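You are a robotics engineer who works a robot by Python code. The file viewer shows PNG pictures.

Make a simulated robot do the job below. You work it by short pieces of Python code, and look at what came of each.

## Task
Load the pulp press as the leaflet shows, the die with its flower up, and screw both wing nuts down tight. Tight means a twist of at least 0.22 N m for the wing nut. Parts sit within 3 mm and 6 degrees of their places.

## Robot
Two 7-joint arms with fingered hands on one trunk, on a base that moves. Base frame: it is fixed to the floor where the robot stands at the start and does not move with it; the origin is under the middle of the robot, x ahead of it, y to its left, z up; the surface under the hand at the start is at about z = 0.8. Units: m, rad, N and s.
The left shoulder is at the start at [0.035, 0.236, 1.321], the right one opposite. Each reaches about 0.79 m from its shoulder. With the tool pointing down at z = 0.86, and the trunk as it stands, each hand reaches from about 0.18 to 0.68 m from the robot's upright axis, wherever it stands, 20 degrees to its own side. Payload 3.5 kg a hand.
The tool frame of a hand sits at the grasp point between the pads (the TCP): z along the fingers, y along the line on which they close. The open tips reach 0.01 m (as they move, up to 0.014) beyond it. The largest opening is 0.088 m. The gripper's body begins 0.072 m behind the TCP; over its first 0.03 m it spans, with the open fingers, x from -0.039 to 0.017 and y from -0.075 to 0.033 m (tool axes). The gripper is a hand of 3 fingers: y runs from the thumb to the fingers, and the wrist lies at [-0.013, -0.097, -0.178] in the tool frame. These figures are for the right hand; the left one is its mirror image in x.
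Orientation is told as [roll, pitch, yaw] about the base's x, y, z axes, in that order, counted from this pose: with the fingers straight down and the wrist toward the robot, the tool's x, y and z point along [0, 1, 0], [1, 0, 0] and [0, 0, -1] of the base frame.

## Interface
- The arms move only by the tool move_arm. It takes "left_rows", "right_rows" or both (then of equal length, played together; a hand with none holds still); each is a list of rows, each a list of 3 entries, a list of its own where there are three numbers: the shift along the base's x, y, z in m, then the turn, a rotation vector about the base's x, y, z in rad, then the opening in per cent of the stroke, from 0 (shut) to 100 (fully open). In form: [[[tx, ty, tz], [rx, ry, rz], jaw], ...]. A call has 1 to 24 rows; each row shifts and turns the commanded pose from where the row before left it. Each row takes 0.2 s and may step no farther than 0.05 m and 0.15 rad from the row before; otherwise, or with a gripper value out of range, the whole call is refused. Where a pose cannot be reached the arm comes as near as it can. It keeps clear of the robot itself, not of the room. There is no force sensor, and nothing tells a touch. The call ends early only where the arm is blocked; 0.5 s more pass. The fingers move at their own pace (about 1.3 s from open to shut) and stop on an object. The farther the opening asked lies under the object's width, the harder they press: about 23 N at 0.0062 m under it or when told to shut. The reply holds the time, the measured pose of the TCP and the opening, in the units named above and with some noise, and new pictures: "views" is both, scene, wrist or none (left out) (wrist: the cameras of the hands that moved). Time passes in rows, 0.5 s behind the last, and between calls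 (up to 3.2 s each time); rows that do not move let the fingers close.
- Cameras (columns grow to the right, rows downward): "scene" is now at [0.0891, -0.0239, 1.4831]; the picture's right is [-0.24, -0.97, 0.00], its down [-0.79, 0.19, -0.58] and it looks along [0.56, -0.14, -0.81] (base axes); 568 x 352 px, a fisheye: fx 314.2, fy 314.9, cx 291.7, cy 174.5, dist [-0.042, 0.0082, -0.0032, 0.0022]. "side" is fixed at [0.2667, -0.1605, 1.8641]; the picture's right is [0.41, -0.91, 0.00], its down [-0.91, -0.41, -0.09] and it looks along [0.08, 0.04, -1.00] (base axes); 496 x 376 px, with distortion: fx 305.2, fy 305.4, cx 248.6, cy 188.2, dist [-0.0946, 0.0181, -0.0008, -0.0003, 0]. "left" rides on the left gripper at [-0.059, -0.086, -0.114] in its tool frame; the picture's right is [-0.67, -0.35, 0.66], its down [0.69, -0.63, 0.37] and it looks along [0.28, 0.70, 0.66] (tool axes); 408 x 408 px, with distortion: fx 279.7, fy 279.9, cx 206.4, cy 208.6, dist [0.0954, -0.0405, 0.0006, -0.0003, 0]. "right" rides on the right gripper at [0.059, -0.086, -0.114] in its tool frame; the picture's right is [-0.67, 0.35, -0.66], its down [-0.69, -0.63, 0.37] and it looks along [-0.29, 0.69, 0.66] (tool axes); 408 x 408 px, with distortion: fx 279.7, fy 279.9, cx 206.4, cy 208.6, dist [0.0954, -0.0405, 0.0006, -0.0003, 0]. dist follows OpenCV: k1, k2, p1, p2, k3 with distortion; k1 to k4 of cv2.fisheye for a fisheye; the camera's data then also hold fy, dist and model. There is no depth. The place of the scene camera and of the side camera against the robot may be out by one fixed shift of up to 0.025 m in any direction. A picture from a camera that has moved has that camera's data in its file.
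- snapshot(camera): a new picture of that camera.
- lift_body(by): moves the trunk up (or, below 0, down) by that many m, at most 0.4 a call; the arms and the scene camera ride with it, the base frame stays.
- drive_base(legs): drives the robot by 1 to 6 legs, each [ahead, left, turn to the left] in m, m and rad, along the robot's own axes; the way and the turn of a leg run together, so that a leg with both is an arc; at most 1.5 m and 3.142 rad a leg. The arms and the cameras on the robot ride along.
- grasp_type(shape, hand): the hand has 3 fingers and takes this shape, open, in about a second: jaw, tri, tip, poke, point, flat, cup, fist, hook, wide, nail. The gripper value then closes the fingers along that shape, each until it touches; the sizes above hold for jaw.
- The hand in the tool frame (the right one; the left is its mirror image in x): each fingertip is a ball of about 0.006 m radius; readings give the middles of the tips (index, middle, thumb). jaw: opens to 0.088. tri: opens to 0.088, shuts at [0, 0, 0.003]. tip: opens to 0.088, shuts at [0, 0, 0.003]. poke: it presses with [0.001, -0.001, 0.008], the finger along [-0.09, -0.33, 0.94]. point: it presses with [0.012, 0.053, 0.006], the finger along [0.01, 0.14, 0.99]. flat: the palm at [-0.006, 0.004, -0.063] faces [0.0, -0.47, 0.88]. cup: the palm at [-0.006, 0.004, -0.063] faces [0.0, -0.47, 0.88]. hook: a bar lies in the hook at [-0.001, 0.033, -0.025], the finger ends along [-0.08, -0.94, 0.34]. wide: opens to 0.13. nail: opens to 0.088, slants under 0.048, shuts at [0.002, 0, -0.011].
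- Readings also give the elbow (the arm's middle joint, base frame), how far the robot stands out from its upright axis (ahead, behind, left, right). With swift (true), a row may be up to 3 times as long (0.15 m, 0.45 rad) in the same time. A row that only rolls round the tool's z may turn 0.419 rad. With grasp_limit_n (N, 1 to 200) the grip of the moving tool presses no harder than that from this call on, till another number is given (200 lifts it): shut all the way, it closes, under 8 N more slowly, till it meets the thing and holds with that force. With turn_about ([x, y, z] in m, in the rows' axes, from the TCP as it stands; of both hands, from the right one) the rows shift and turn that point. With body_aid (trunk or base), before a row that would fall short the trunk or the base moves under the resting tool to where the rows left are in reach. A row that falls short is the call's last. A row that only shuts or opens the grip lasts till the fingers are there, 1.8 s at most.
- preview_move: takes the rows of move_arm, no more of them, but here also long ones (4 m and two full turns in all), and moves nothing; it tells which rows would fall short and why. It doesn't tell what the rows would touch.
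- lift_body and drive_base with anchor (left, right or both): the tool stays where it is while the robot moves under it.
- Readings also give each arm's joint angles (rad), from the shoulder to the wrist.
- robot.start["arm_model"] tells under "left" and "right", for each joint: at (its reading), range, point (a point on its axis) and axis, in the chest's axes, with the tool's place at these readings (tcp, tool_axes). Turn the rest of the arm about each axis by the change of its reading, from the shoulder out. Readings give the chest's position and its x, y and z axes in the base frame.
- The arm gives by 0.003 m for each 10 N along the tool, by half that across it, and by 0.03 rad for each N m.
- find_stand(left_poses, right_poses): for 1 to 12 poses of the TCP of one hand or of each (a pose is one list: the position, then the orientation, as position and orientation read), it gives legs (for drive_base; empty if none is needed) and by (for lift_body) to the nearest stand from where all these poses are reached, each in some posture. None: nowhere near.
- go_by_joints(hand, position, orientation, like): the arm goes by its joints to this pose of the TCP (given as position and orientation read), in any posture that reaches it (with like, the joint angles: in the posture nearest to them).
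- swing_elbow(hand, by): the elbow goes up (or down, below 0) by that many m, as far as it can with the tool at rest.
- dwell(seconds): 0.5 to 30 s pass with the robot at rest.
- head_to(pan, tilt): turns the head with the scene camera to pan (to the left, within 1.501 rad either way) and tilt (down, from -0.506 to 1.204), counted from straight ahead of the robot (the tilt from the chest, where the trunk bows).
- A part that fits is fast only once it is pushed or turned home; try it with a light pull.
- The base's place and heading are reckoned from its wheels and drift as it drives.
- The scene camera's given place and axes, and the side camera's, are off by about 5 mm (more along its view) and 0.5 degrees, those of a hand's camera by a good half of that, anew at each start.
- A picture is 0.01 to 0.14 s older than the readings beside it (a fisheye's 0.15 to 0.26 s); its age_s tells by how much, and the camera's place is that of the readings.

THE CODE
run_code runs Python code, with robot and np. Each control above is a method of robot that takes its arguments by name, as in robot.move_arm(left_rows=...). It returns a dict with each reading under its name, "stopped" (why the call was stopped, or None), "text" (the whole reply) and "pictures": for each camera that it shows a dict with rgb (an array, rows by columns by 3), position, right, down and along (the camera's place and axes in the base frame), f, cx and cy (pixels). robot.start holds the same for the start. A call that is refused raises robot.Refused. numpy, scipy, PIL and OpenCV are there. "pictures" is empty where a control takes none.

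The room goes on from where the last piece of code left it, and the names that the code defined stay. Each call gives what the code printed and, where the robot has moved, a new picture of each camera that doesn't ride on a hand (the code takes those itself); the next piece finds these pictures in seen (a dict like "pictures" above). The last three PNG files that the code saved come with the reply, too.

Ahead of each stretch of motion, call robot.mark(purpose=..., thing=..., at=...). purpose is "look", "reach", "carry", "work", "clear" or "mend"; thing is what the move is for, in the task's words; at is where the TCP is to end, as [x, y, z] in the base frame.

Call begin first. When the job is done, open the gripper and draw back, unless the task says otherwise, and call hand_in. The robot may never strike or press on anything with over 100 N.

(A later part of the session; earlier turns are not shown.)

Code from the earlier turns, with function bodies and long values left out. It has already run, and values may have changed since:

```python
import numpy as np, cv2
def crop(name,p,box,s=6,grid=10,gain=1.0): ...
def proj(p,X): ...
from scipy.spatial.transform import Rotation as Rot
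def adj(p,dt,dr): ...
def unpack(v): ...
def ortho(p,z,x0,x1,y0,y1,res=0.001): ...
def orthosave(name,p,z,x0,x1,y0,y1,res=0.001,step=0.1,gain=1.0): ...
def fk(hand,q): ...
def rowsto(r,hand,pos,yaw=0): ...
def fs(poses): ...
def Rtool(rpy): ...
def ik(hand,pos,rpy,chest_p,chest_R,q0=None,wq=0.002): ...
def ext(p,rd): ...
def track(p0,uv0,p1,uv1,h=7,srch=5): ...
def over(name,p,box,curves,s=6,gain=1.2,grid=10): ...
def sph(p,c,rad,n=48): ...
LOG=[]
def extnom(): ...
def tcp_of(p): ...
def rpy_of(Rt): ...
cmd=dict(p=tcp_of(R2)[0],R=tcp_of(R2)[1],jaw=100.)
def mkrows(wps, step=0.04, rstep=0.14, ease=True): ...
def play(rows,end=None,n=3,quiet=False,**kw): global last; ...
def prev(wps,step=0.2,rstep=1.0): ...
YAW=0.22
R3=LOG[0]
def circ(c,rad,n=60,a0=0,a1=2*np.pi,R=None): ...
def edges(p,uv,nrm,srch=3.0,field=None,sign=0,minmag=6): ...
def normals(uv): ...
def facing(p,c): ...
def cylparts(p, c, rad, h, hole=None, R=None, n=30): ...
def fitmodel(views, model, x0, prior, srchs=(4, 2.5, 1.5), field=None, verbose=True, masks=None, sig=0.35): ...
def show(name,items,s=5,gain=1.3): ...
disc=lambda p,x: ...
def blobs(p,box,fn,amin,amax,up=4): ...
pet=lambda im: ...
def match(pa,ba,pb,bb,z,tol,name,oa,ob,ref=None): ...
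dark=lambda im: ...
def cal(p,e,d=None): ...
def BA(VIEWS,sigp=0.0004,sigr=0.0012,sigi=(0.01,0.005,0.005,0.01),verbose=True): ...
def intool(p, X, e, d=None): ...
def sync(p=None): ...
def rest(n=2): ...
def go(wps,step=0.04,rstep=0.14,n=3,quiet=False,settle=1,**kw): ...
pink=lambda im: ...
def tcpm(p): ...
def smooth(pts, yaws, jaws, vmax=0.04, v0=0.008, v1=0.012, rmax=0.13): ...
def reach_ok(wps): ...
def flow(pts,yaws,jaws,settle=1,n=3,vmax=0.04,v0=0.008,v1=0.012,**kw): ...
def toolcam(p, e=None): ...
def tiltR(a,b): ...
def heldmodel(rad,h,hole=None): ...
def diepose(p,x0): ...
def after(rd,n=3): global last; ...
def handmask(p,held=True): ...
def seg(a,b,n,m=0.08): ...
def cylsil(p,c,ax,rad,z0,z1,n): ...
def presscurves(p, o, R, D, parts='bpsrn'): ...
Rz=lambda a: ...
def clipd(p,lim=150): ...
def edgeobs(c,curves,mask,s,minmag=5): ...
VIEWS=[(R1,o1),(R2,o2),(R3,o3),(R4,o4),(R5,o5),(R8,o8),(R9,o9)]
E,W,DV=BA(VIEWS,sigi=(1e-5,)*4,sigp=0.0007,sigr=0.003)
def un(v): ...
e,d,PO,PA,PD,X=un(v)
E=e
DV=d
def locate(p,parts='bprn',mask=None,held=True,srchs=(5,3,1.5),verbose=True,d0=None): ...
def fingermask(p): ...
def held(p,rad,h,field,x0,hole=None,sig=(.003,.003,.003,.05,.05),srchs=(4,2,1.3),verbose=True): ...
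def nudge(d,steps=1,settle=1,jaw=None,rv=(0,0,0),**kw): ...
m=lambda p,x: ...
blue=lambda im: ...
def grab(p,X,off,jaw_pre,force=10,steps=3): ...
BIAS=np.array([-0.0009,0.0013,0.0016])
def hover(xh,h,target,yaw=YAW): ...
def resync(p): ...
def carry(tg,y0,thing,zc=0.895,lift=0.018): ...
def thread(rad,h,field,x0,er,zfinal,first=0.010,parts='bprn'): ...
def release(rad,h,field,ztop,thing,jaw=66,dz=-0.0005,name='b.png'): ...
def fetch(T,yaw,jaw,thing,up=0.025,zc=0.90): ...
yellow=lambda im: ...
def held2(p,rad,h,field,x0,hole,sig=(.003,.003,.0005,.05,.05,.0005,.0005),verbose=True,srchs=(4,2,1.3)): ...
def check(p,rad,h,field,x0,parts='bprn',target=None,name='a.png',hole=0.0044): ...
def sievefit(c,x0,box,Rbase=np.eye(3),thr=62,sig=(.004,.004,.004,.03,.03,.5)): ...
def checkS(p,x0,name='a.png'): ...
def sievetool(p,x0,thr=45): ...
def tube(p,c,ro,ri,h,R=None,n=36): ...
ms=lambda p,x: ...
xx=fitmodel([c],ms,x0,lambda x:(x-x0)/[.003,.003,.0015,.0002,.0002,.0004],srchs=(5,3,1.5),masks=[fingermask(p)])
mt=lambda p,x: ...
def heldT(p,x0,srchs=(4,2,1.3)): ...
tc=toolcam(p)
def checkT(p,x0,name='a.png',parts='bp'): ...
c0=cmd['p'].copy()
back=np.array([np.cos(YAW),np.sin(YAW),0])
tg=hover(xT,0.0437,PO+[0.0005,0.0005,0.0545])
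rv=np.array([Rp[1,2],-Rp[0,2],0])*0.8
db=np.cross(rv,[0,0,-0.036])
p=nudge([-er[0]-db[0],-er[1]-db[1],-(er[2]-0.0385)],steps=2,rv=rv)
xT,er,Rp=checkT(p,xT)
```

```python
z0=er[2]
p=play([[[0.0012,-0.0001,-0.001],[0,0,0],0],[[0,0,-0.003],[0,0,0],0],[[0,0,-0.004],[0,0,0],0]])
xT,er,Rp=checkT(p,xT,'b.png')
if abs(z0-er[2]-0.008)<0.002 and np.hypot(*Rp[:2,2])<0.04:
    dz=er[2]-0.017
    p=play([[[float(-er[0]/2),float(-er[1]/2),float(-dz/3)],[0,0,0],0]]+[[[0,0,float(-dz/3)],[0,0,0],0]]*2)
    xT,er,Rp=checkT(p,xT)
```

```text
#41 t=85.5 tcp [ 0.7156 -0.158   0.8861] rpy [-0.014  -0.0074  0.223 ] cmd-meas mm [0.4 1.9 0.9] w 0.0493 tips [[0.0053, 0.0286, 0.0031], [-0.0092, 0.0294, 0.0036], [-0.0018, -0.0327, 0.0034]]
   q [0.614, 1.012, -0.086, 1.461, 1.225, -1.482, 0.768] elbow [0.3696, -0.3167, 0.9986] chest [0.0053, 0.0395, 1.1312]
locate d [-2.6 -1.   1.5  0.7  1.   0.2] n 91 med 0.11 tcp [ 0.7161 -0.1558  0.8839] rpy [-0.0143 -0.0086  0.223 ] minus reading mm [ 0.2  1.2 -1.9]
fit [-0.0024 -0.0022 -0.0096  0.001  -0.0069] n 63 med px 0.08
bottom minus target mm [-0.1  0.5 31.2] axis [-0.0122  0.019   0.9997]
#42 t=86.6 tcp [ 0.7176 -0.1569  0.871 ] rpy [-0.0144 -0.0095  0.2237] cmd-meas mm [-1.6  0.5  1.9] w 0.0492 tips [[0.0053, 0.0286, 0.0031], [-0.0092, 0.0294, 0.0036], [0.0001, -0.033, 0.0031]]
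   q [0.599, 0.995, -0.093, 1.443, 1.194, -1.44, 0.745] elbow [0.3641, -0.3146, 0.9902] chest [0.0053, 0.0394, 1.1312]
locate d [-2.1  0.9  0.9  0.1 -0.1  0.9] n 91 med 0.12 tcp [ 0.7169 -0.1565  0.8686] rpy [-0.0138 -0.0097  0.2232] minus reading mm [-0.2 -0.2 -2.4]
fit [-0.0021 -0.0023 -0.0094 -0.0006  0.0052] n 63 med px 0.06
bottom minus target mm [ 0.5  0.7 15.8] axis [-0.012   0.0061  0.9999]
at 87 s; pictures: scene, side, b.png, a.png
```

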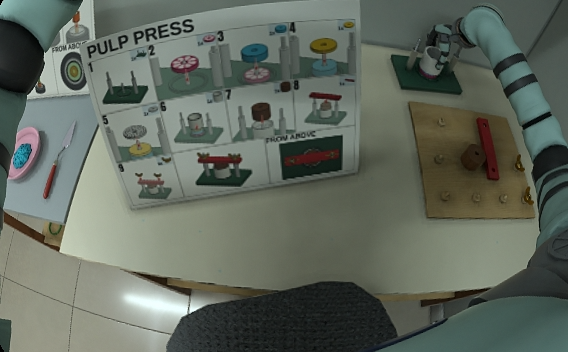

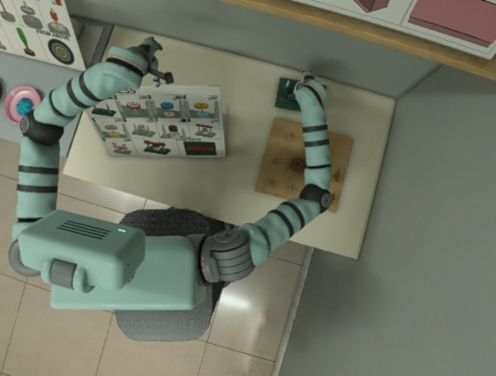

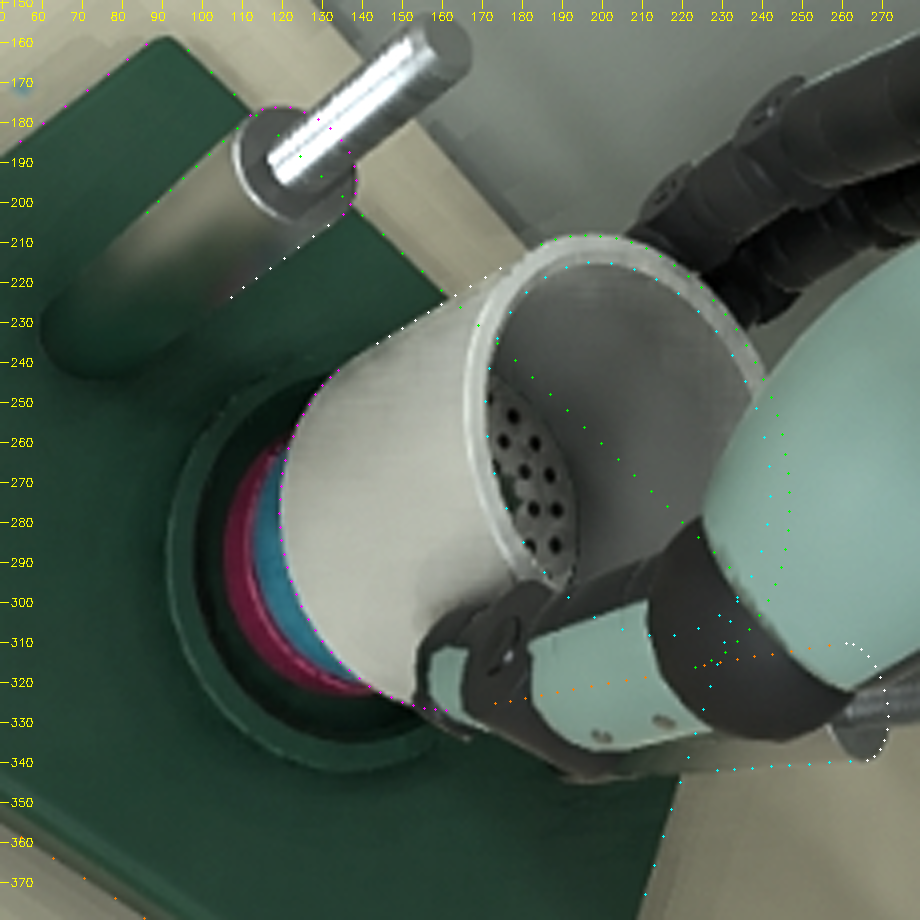

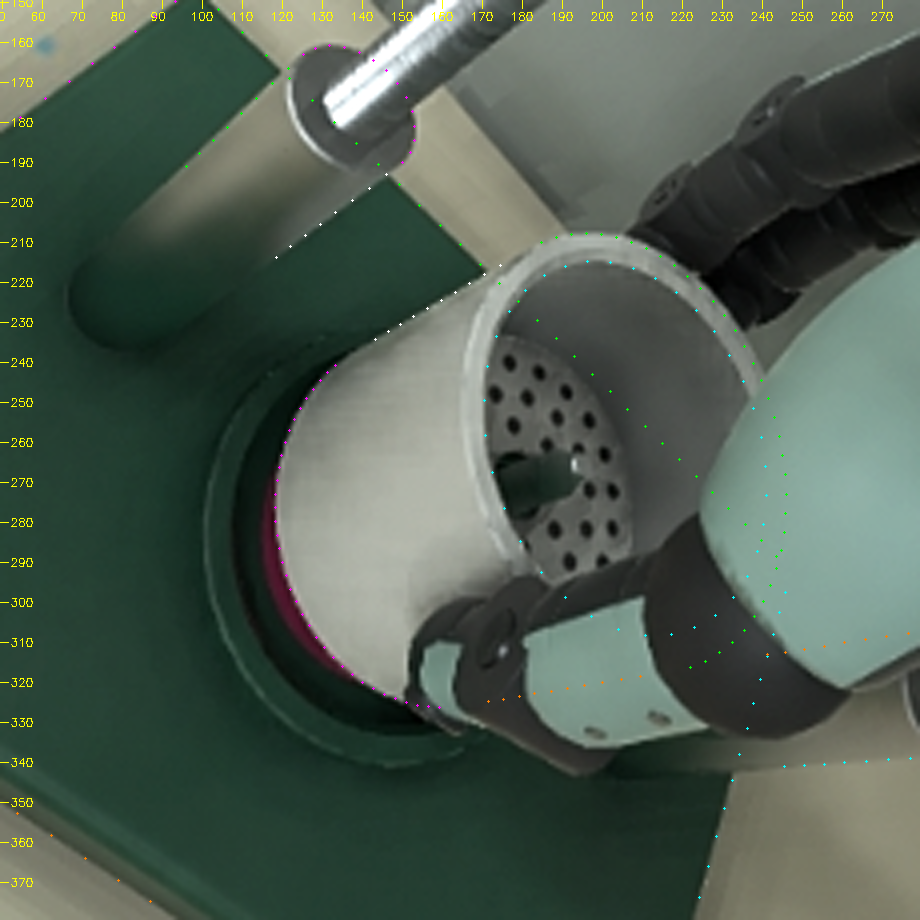

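```python
p=play([[[-0.0004,-0.0006,-0.005],[0,0,0],0],[[0,0,-0.005],[0,0,0],0],[[0,0,-0.0035],[0,0,0],0],[[0,0,-0.0028],[0,0,0],0]])
xT,er,Rp=checkT(p,xT)
```

```text
#43 t=87.6 tcp [ 0.7174 -0.1579  0.8547] rpy [-0.0144 -0.0091  0.2229] cmd-meas mm [-1.8  1.   1.9] w 0.0493 tips [[0.0053, 0.0286, 0.0031], [-0.0092, 0.0294, 0.0036], [0.0001, -0.033, 0.0031]]
   q [0.578, 0.977, -0.098, 1.433, 1.162, -1.396, 0.728] elbow [0.3631, -0.3133, 0.9864] chest [0.0054, 0.0394, 1.1312]
locate d [-2.6  1.  -0.   0.7  0.6  1.1] n 96 med 0.14 tcp [ 0.7158 -0.1572  0.8527] rpy [-0.0138 -0.0103  0.2225] minus reading mm [-1.2  0.2 -2. ]
fit [-0.0028 -0.0012 -0.0095 -0.0321 -0.0025] n 59 med px 0.15
bottom minus target mm [ 2.2 -0.5 -0. ] axis [-0.0449  0.0065  0.999 ]
at 88 s; pictures: scene, side, a.png
```

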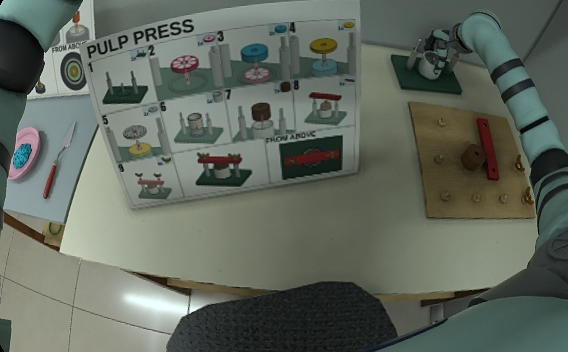

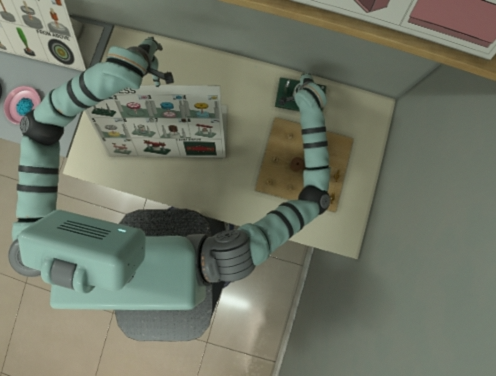

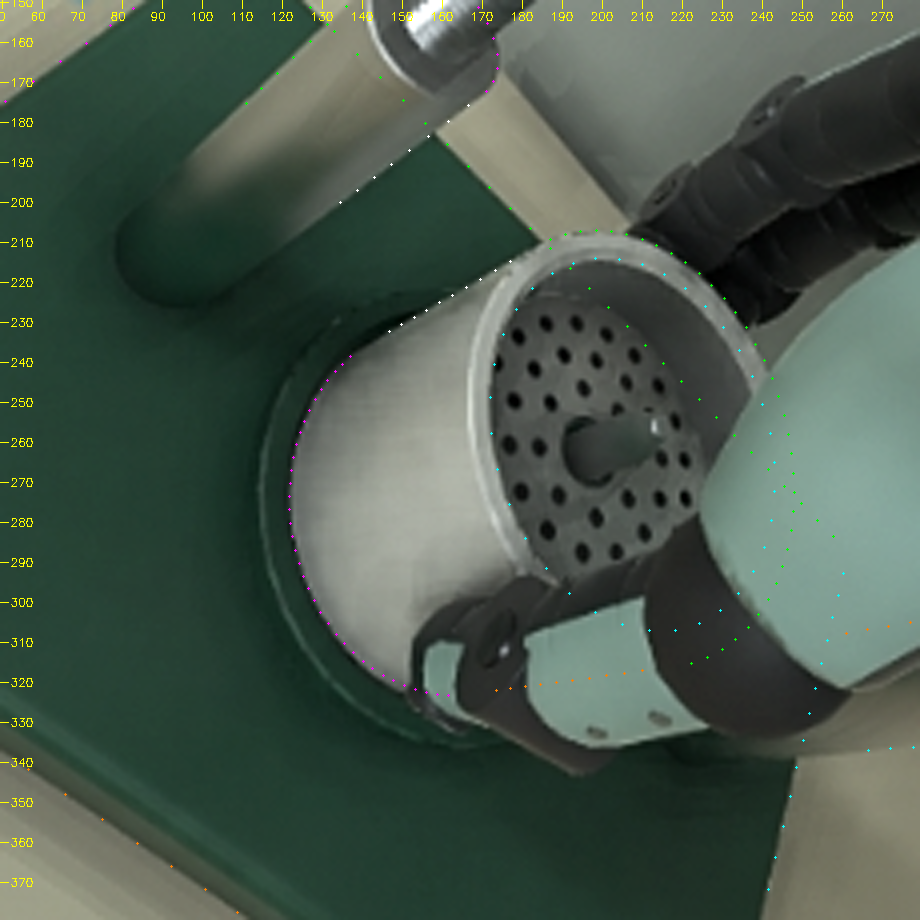

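```python
robot.mark(purpose='clear',thing='sleeve',at=list(map(float,cmd['p']+[0,0,0.03])))
p=play([[[0,0,-0.001],[0,0,0],0],[[0,0,0],[0,0,0],80]])
mk=handmask(p).astype(np.uint8); tc=toolcam(p); cv2.fillPoly(mk,[cv2.convexHull(np.int32(proj(tc,np.concatenate([circ(xT[:3],0.031),circ(xT[:3]+[0,0,0.046],0.031)]))))],1)
c,tp,Rt=locate(p,'bp',mask=mk.astype(bool))
mr=lambda p,x:[k for i,k in enumerate(tube(p,x[:3],0.0282,0.0242,0.040,Rot.from_rotvec([x[3],x[4],0]).as_matrix())) if i!=1]
x0=np.r_[PO+[0,0,0.045],0,0]; xx=fitmodel([c],mr,x0,lambda x:(x-x0)/[.002,.002,.003,.03,.03],srchs=(3,2,1.3),masks=[fingermask(p)]); print((xx[:3]-PO)*1e3)
over('b.png',c,(100,180,280,360),mr(c,xx),5,1.2)
cs=[cal(VIEWS[i][0],E,DV[i]) for i in (1,2)]
mp=lambda p,x: cylparts(p,x[:3],x[3],x[4],x[5])+cylsil(p,x[:3],np.array([0,0,1.]),x[3],-x[4]+0.003,-0.003,8)
x0=np.r_[W['plun'],0.0228,0.031,0.0043]
xpl=fitmodel(cs,mp,x0,lambda x:(x-x0)/[.001,.001,.001,.005,.005,.001],srchs=(3,2,1.3),masks=[None,handmask(R3,False)])
show('a.png',[(c,mp(c,xpl)) for c in cs],6,1.5)
```

```text
#44 t=88.8 tcp [ 0.716  -0.1565  0.8525] rpy [-0.0124 -0.0087  0.2231] cmd-meas mm [-0.5 -0.4  3.1] w 0.0717 tips [[0.0047, 0.0408, 0.003], [-0.01, 0.0402, 0.0039], [-0.0005, -0.0424, 0.003]]
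   q [0.576, 0.976, -0.099, 1.433, 1.162, -1.396, 0.73] elbow [0.3626, -0.3144, 0.9858] chest [0.0051, 0.0395, 1.1312]
locate d [-1.2  1.2 -0.3 -0.1  0.7 -1. ] n 97 med 0.15 tcp [ 0.7147 -0.1568  0.8515] rpy [-0.0135 -0.0089  0.2235] minus reading mm [-1.   0.1 -0.9]
fit [ 0.7158 -0.1603  0.8611  0.0015 -0.0048] n 36 med px 0.09
[-0.0542 -0.0633 44.7538]
fit [ 0.4734 -0.2404  0.8519  0.023   0.0305  0.0042] n 144 med px 0.14
at 89 s; pictures: scene, side, b.png, a.png
```

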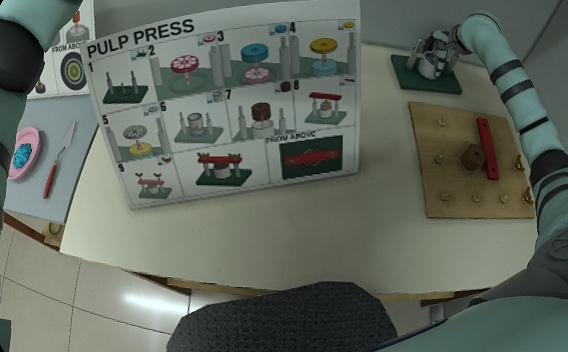

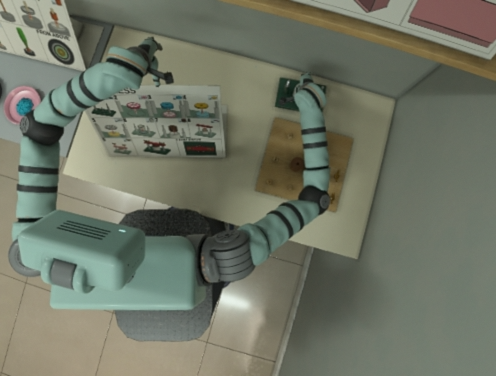

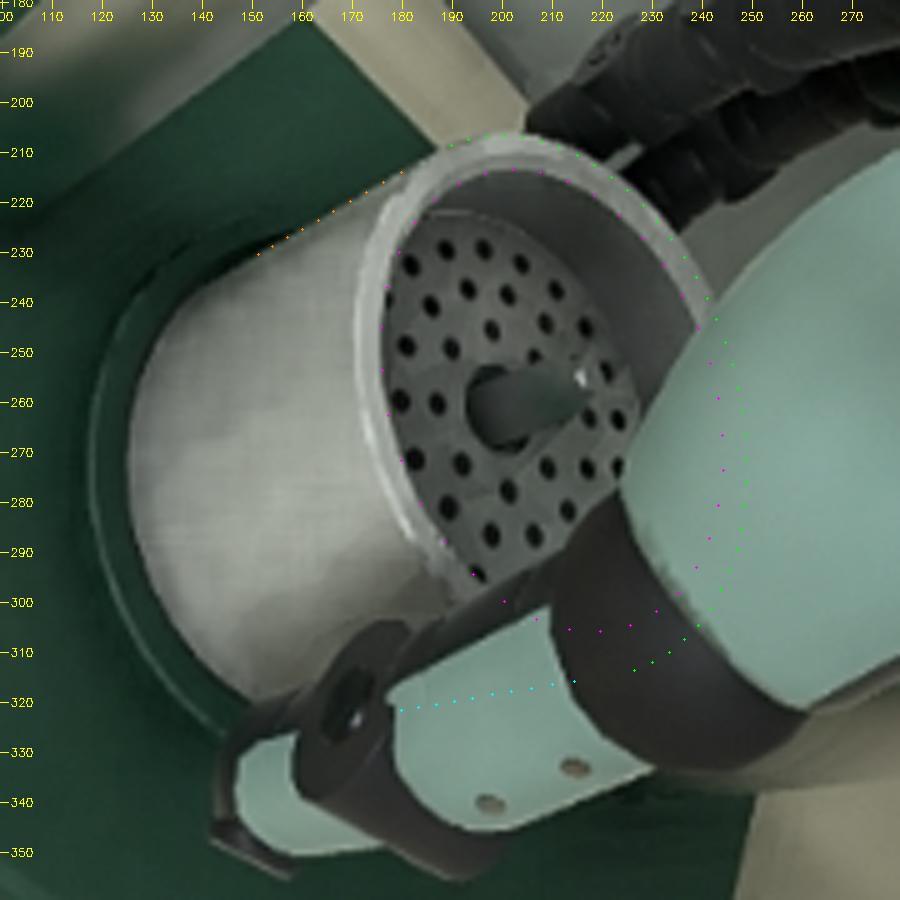

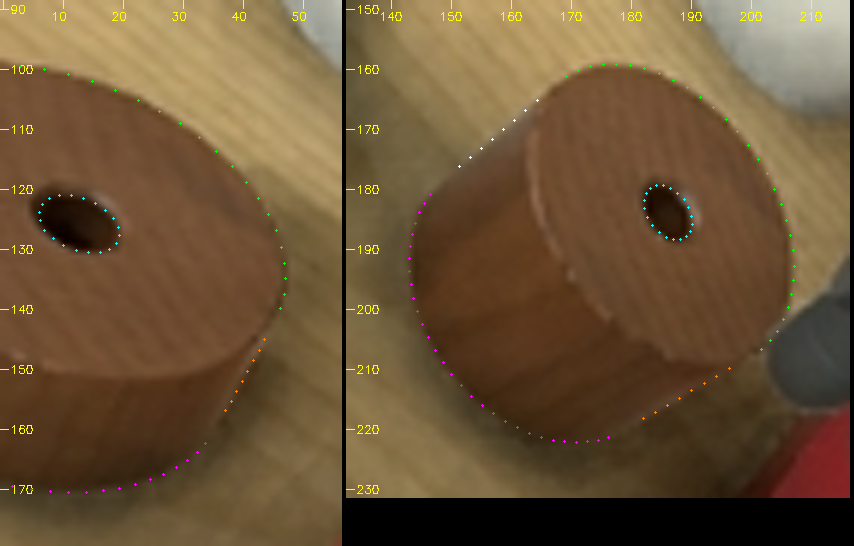

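```python
resync(p); cmd['R']=tcpm(p)[1]
# level the hand again on the way
p=fetch(xpl[:3]+[0.001,0.002,0],0.35,70,'plunger',up=0.02,zc=0.895)
c=cal(p,E); x0=xpl.copy()
xx=fitmodel([c],mp,x0,lambda x:(x-x0)/[.003,.003,.0015,.0002,.0003,.0003],srchs=(5,3,1.5),masks=[fingermask(p)])
over('a.png',c,(70,170,290,380),mp(c,xx),5,1.4);
```

```text
#45 t=91.3 tcp [ 0.4736 -0.2382  0.8744] rpy [0.001  0.0043 0.3401] cmd-meas mm [ 0.8 -0.2 -2.6] w 0.0628 tips [[0.0047, 0.0375, 0.0039], [-0.0103, 0.0377, 0.0037], [-0.0002, -0.0367, 0.0028]]
   q [-0.412, 0.953, 0.569, 2.313, 1.386, -1.461, 0.754] elbow [0.1494, -0.4316, 0.9862] chest [0.0047, 0.0387, 1.1314]
fit [ 0.4736 -0.2404  0.8514  0.023   0.0303  0.0042] n 82 med px 0.11
at 91 s; pictures: scene, side, a.png
```

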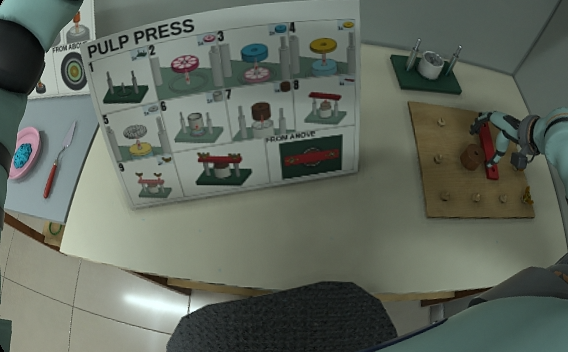

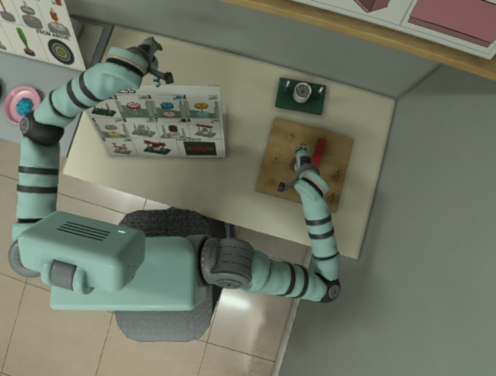

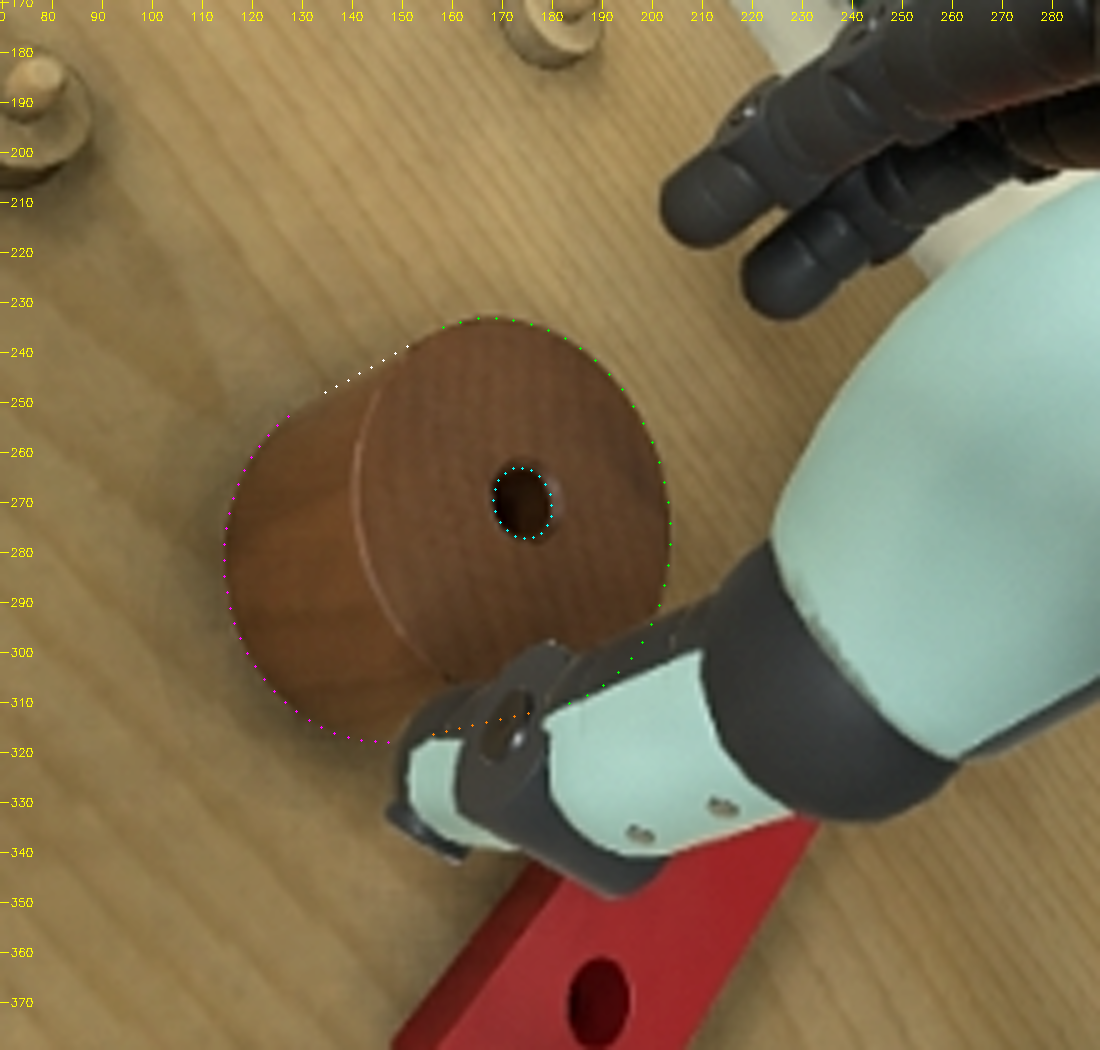

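```python
p=grab(p,xx[:3],[-0.002,-0.0012,-0.0065],62,force=10)
def mP(p,x):
    R=tiltR(x[3],x[4]); return cylparts(p,x[:3],0.023,0.0304,0.0042,R)+cylsil(p,x[:3],R[:,2],0.023,-0.028,-0.003,10)
def heldP(p,x0,srchs=(4,2,1.3)):
    tc=toolcam(p); x0=np.array(x0,float)
    return fitmodel([tc],mP,x0,lambda x:(x-x0)/[.003,.003,.001,.05,.05],srchs=srchs,masks=[fingermask(p)])
xP=heldP(p,[-0.002,-0.0012,-0.0065,0,0])
tc=toolcam(p); over('a.png',tc,(100,180,280,350),mP(tc,xP),6,1.4);
```

```text
delta mm [  0.4399   0.0611 -29.5648]
#46 t=94.3 tcp [ 0.4743 -0.2388  0.843 ] rpy [-0.0008  0.0037  0.3414] cmd-meas mm [ 0.6  0.5 -0.7] w 0.04 tips [[0.005, 0.0248, 0.0033], [-0.0098, 0.0266, 0.0035], [0.0003, -0.0272, 0.0017]]
   q [-0.393, 0.871, 0.497, 2.279, 1.29, -1.421, 0.682] elbow [0.1413, -0.4198, 0.9664] chest [0.0049, 0.0386, 1.1304]
fit [-0.0034 -0.001  -0.0072 -0.0078  0.0103] n 57 med px 0.17
at 94 s; pictures: scene, side, a.png
```

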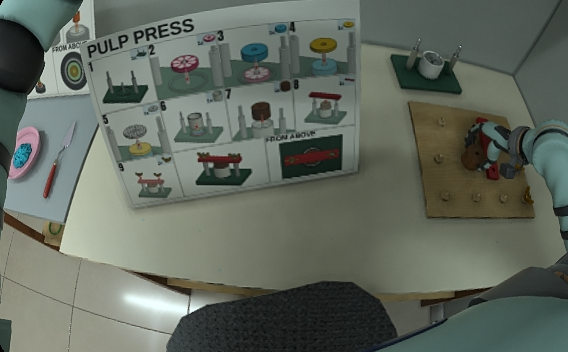

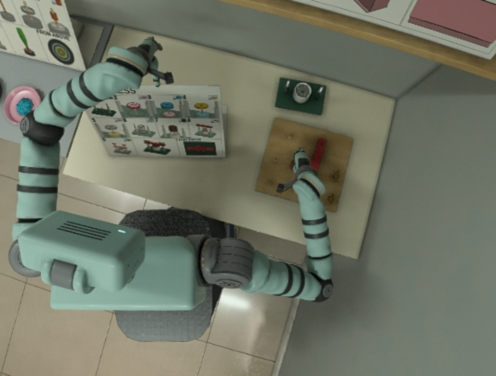

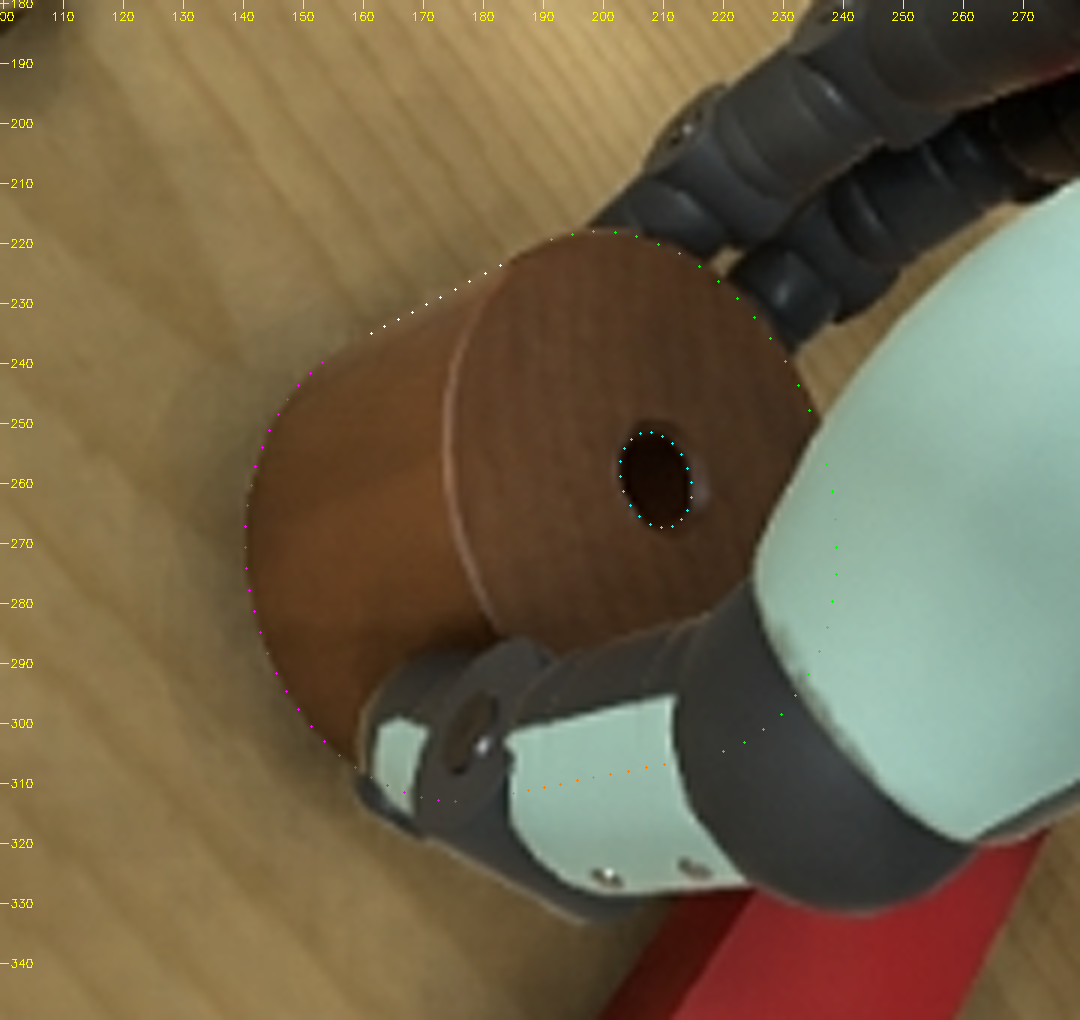

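```python
def partmask(p,x0,rad,h):
    mk=handmask(p).astype(np.uint8); tc=toolcam(p); cv2.fillPoly(mk,[cv2.convexHull(np.int32(proj(tc,np.concatenate([circ(x0[:3],rad+0.002),circ(x0[:3]+[0,0,h],rad+0.002)]))))],1)
    c=cal(p,E); cv2.fillPoly(mk,[cv2.convexHull(np.int32(proj(c,np.concatenate([circ(PO,0.031),circ(PO+[0,0,0.047],0.031)]))))],1)
    return mk.astype(bool)
def checkP(p,x0,name='a.png',parts='bp'):
    c,tp,Rt=locate(p,parts,mask=partmask(p,x0,0.023,0.032)); xh=heldP(p,x0); Rp=Rt@tiltR(xh[3],xh[4]); top=tp+Rt@xh[:3]; bot=top+Rt@BIAS*0.4-Rp[:,2]*0.0313
    print('bottom minus target mm',np.round((bot-PO)*1e3,1),'axis',Rp[:,2])
    over(name,c,(50,150,280,380),presscurves(c,PO,Rz(PA),PD,parts)+cylparts(c,top,0.023,0.0304,0.0042,Rp)+[circ(PO+[0,0,0.0448],0.0242)],4,1.2)
    return xh,bot-PO,Rp
resync(p)
tg=hover(xP,0.030,PO+[0.0008,0.0003,0.058]); print(tg)
p=carry(tg,0.3414,'plunger',zc=0.91)
xP,er,Rp=checkP(p,xP)
```

```text
[ 0.7153 -0.1562  0.9   ]
#47 t=97.1 tcp [ 0.7156 -0.1555  0.9009] rpy [-0.0039  0.0003  0.2231] cmd-meas mm [-0.4 -0.7 -0.9] w 0.0394 tips [[0.005, 0.0248, 0.0033], [-0.0096, 0.0259, 0.0029], [0.0016, -0.0272, 0.0037]]
   q [0.641, 1.063, -0.122, 1.463, 1.285, -1.491, 0.794] elbow [0.3748, -0.3229, 1.0142] chest [0.0048, 0.0389, 1.1306]
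locate d [-1.   0.7  1.6  1.   1.9 -0.4] n 89 med 0.13 tcp [ 0.7162 -0.1557  0.8992] rpy [-0.005  -0.0016  0.2234] minus reading mm [-0.  -0.3 -2.2]
fit [-0.0026 -0.0019 -0.0074 -0.0097  0.0101] n 55 med px 0.1
bottom minus target mm [-0.   1.7 58.3] axis [-0.0099 -0.0075  0.9999]
at 97 s; pictures: scene, side, a.png
```

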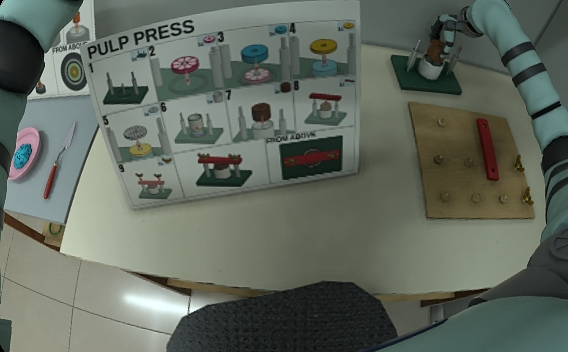

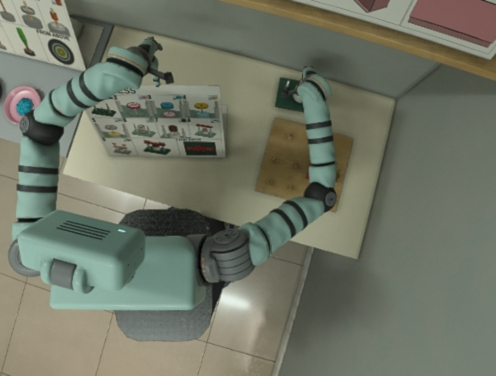

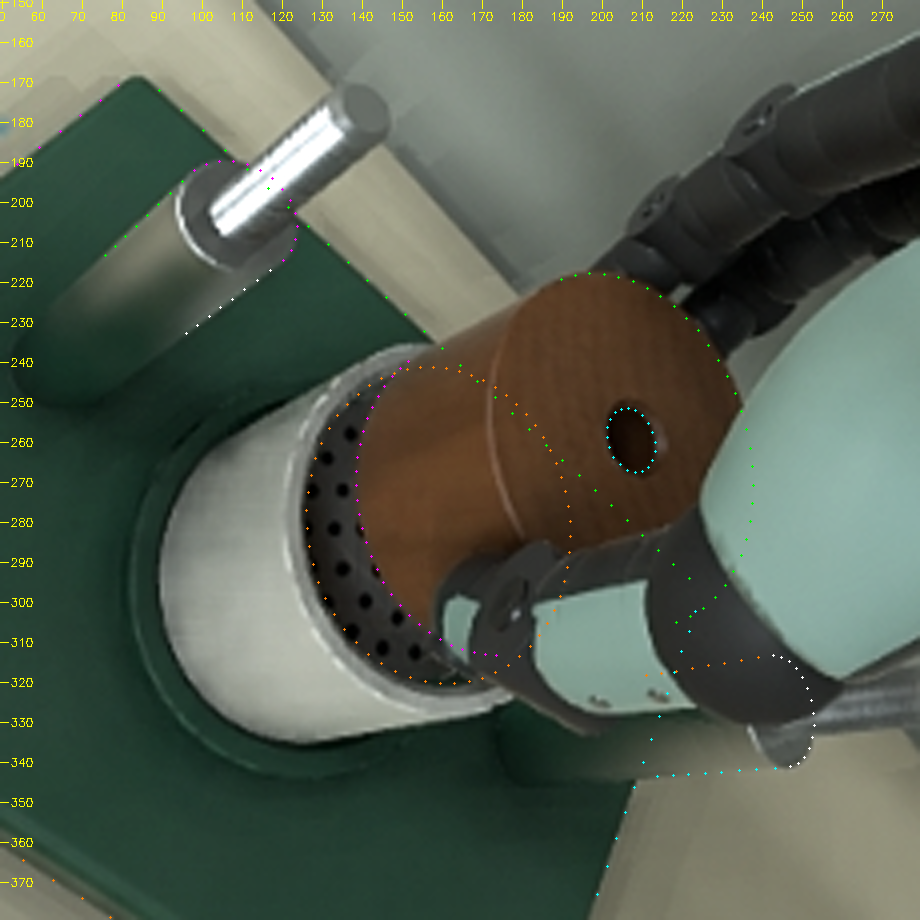

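```python
p=nudge([-er[0],-er[1],-(er[2]-0.0505)],steps=2)
xP,er,Rp=checkP(p,xP)
```

```text
#48 t=98.0 tcp [ 0.7149 -0.1582  0.8916] rpy [-0.004  -0.0014  0.224 ] cmd-meas mm [0.4 0.3 0.7] w 0.0394 tips [[0.005, 0.0248, 0.0033], [-0.0096, 0.0259, 0.0029], [0.0016, -0.0272, 0.0037]]
   q [0.621, 1.056, -0.12, 1.461, 1.271, -1.466, 0.782] elbow [0.3711, -0.3219, 1.0104] chest [0.0047, 0.0389, 1.1306]
locate d [-1.1  0.1  0.9  0.9  1.2  0.2] n 92 med 0.12 tcp [ 0.7151 -0.1577  0.8904] rpy [-0.0044 -0.003   0.2241] minus reading mm [-0.   0.9 -1.4]
fit [-0.0024 -0.0021 -0.0076 -0.0159  0.007 ] n 58 med px 0.08
bottom minus target mm [-1.2 -0.2 49.7] axis [-0.0178 -0.0067  0.9998]
at 98 s; pictures: scene, side, a.png
```

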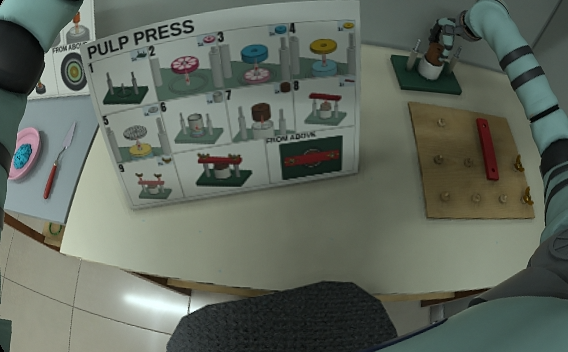

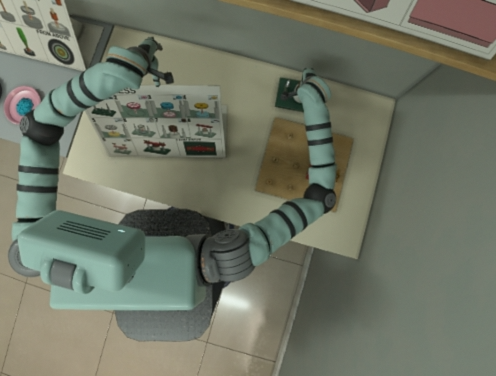

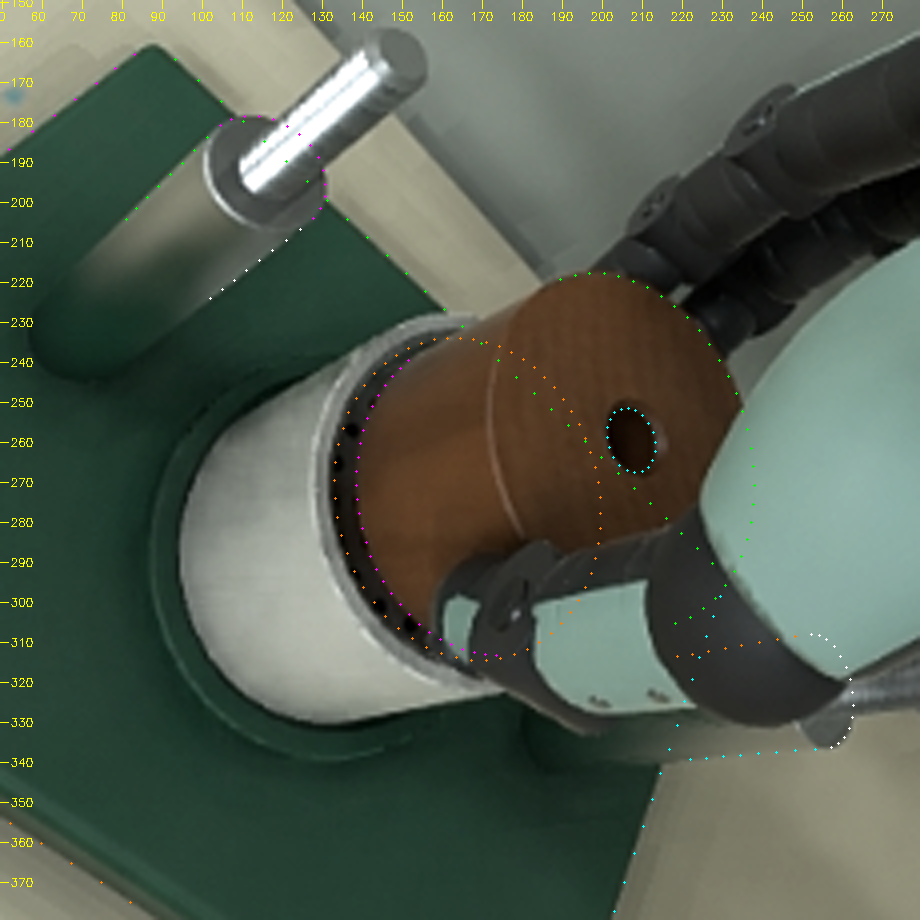

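```python
z0=er[2]
p=play([[[0.0014,0.0003,-0.0005],[-0.004,0.011,0],0],[[0,0,-0.003],[0,0,0],0],[[0,0,-0.004],[0,0,0],0]])
xP,er,Rp=checkP(p,xP,'b.png')
if abs(z0-er[2]-0.0075)<0.002 and np.hypot(*Rp[:2,2])<0.05:
    dz=er[2]-0.0352
    p=play([[[0,0,float(-dz/2)],[0,0,0],0]]*2)
    xP,er,Rp=checkP(p,xP)
```

```text
#49 t=99.0 tcp [ 0.7164 -0.1582  0.8854] rpy [-0.0028  0.012   0.2233] cmd-meas mm [ 0.3  0.7 -0.7] w 0.0394 tips [[0.005, 0.0248, 0.0033], [-0.0096, 0.0259, 0.0029], [0.0016, -0.0272, 0.0037]]
   q [0.63, 1.045, -0.129, 1.431, 1.267, -1.457, 0.763] elbow [0.3721, -0.3204, 1.0073] chest [0.0046, 0.039, 1.1306]
locate d [-0.4  0.4  1.9  1.8  2.   0.9] n 91 med 0.16 tcp [ 0.7178 -0.1585  0.8841] rpy [-0.0028  0.0091  0.2232] minus reading mm [ 0.8 -0.6 -1.6]
fit [-0.001  -0.0042 -0.0102 -0.0336  0.0805] n 54 med px 0.17
bottom minus target mm [-1.1  2.2 46.1] axis [-0.0067 -0.0811  0.9967]
at 99 s; pictures: scene, side, b.png
```

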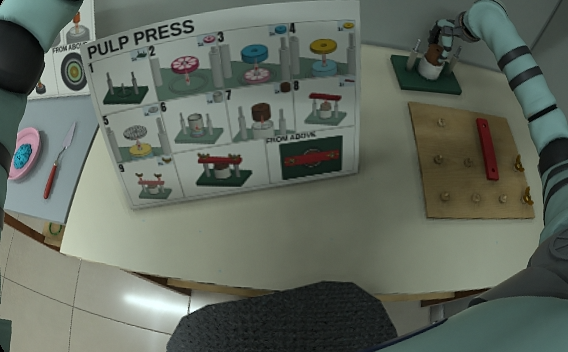

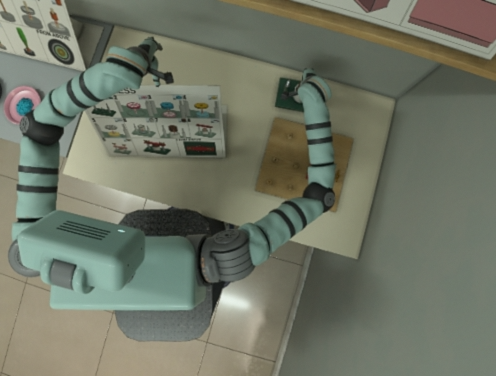

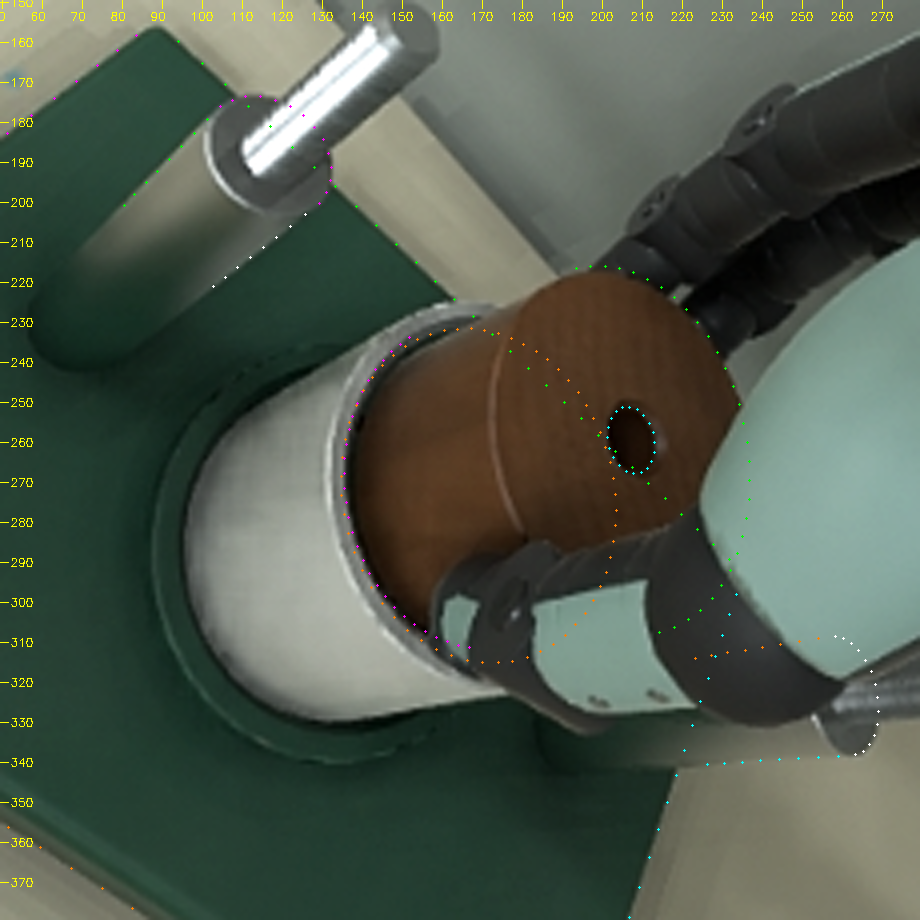

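```python
print(track(LOG[48],(207.5,259.3),LOG[49],(207.5,259.3),h=12),track(LOG[48],(174,250),LOG[49],(174,250),h=9))
xP=heldP(LOG[48],[-0.0026,-0.0019,-0.0074,0,0])
def topP(p):
    c,tp,Rt=locate(p,'bp',mask=partmask(p,xP,0.023,0.032)); u,sc=track(LOG[48],(207.5,259.3),p,(207.5,259.3),h=12); print('hole shift px',u-[207.5,259.3],'top-PO',(tp+Rt@(xP[:3]+BIAS*0.4)-PO)*1e3)
    return tp+Rt@(xP[:3]+BIAS*0.4)-PO
t=topP(p)
dz=t[2]-0.0668
p=play([[[-0.0007,0.0003,float(-dz*0.4)],[0,0,0],0],[[0,0,float(-dz*0.35)],[0,0,0],0],[[0,0,float(-dz*0.25)],[0,0,0],0]])
t=topP(p); crop('a.png',p,(50,150,280,380),4,gain=1.3);
```

```text
(array([207.5696, 259.3969]), np.float32(0.9939396)) (array([174.6794, 248.5739]), np.float32(0.8358085))
fit [-0.0024 -0.0021 -0.0076 -0.0156  0.0068] n 58 med px 0.1
locate d [-0.4  0.4  1.9  1.8  2.   0.9] n 91 med 0.16 tcp [ 0.7178 -0.1585  0.8841] rpy [-0.0028  0.0091  0.2232] minus reading mm [ 0.8 -0.6 -1.6]
hole shift px [0.0696 0.0969] top-PO [ 0.999  -1.2557 74.6735]
#50 t=99.9 tcp [ 0.7176 -0.1571  0.8775] rpy [-0.0046  0.0107  0.2221] cmd-meas mm [-1.6 -0.1 -0.6] w 0.039 tips [[0.0056, 0.0238, 0.003], [-0.0089, 0.0254, 0.0027], [-0.0006, -0.0284, 0.0039]]
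   q [0.625, 1.033, -0.136, 1.426, 1.25, -1.44, 0.759] elbow [0.3721, -0.3176, 1.0038] chest [0.0044, 0.0388, 1.1306]
locate d [-1.1  0.5  0.4  2.3 -0.1  0.4] n 91 med 0.15 tcp [ 0.7174 -0.1566  0.8763] rpy [-0.0034  0.0092  0.2234] minus reading mm [ 0.4  0.4 -1.3]
hole shift px [0.2505 0.5191] top-PO [ 0.6126  0.6451 66.9377]
at 100 s; pictures: scene, side, a.png
```

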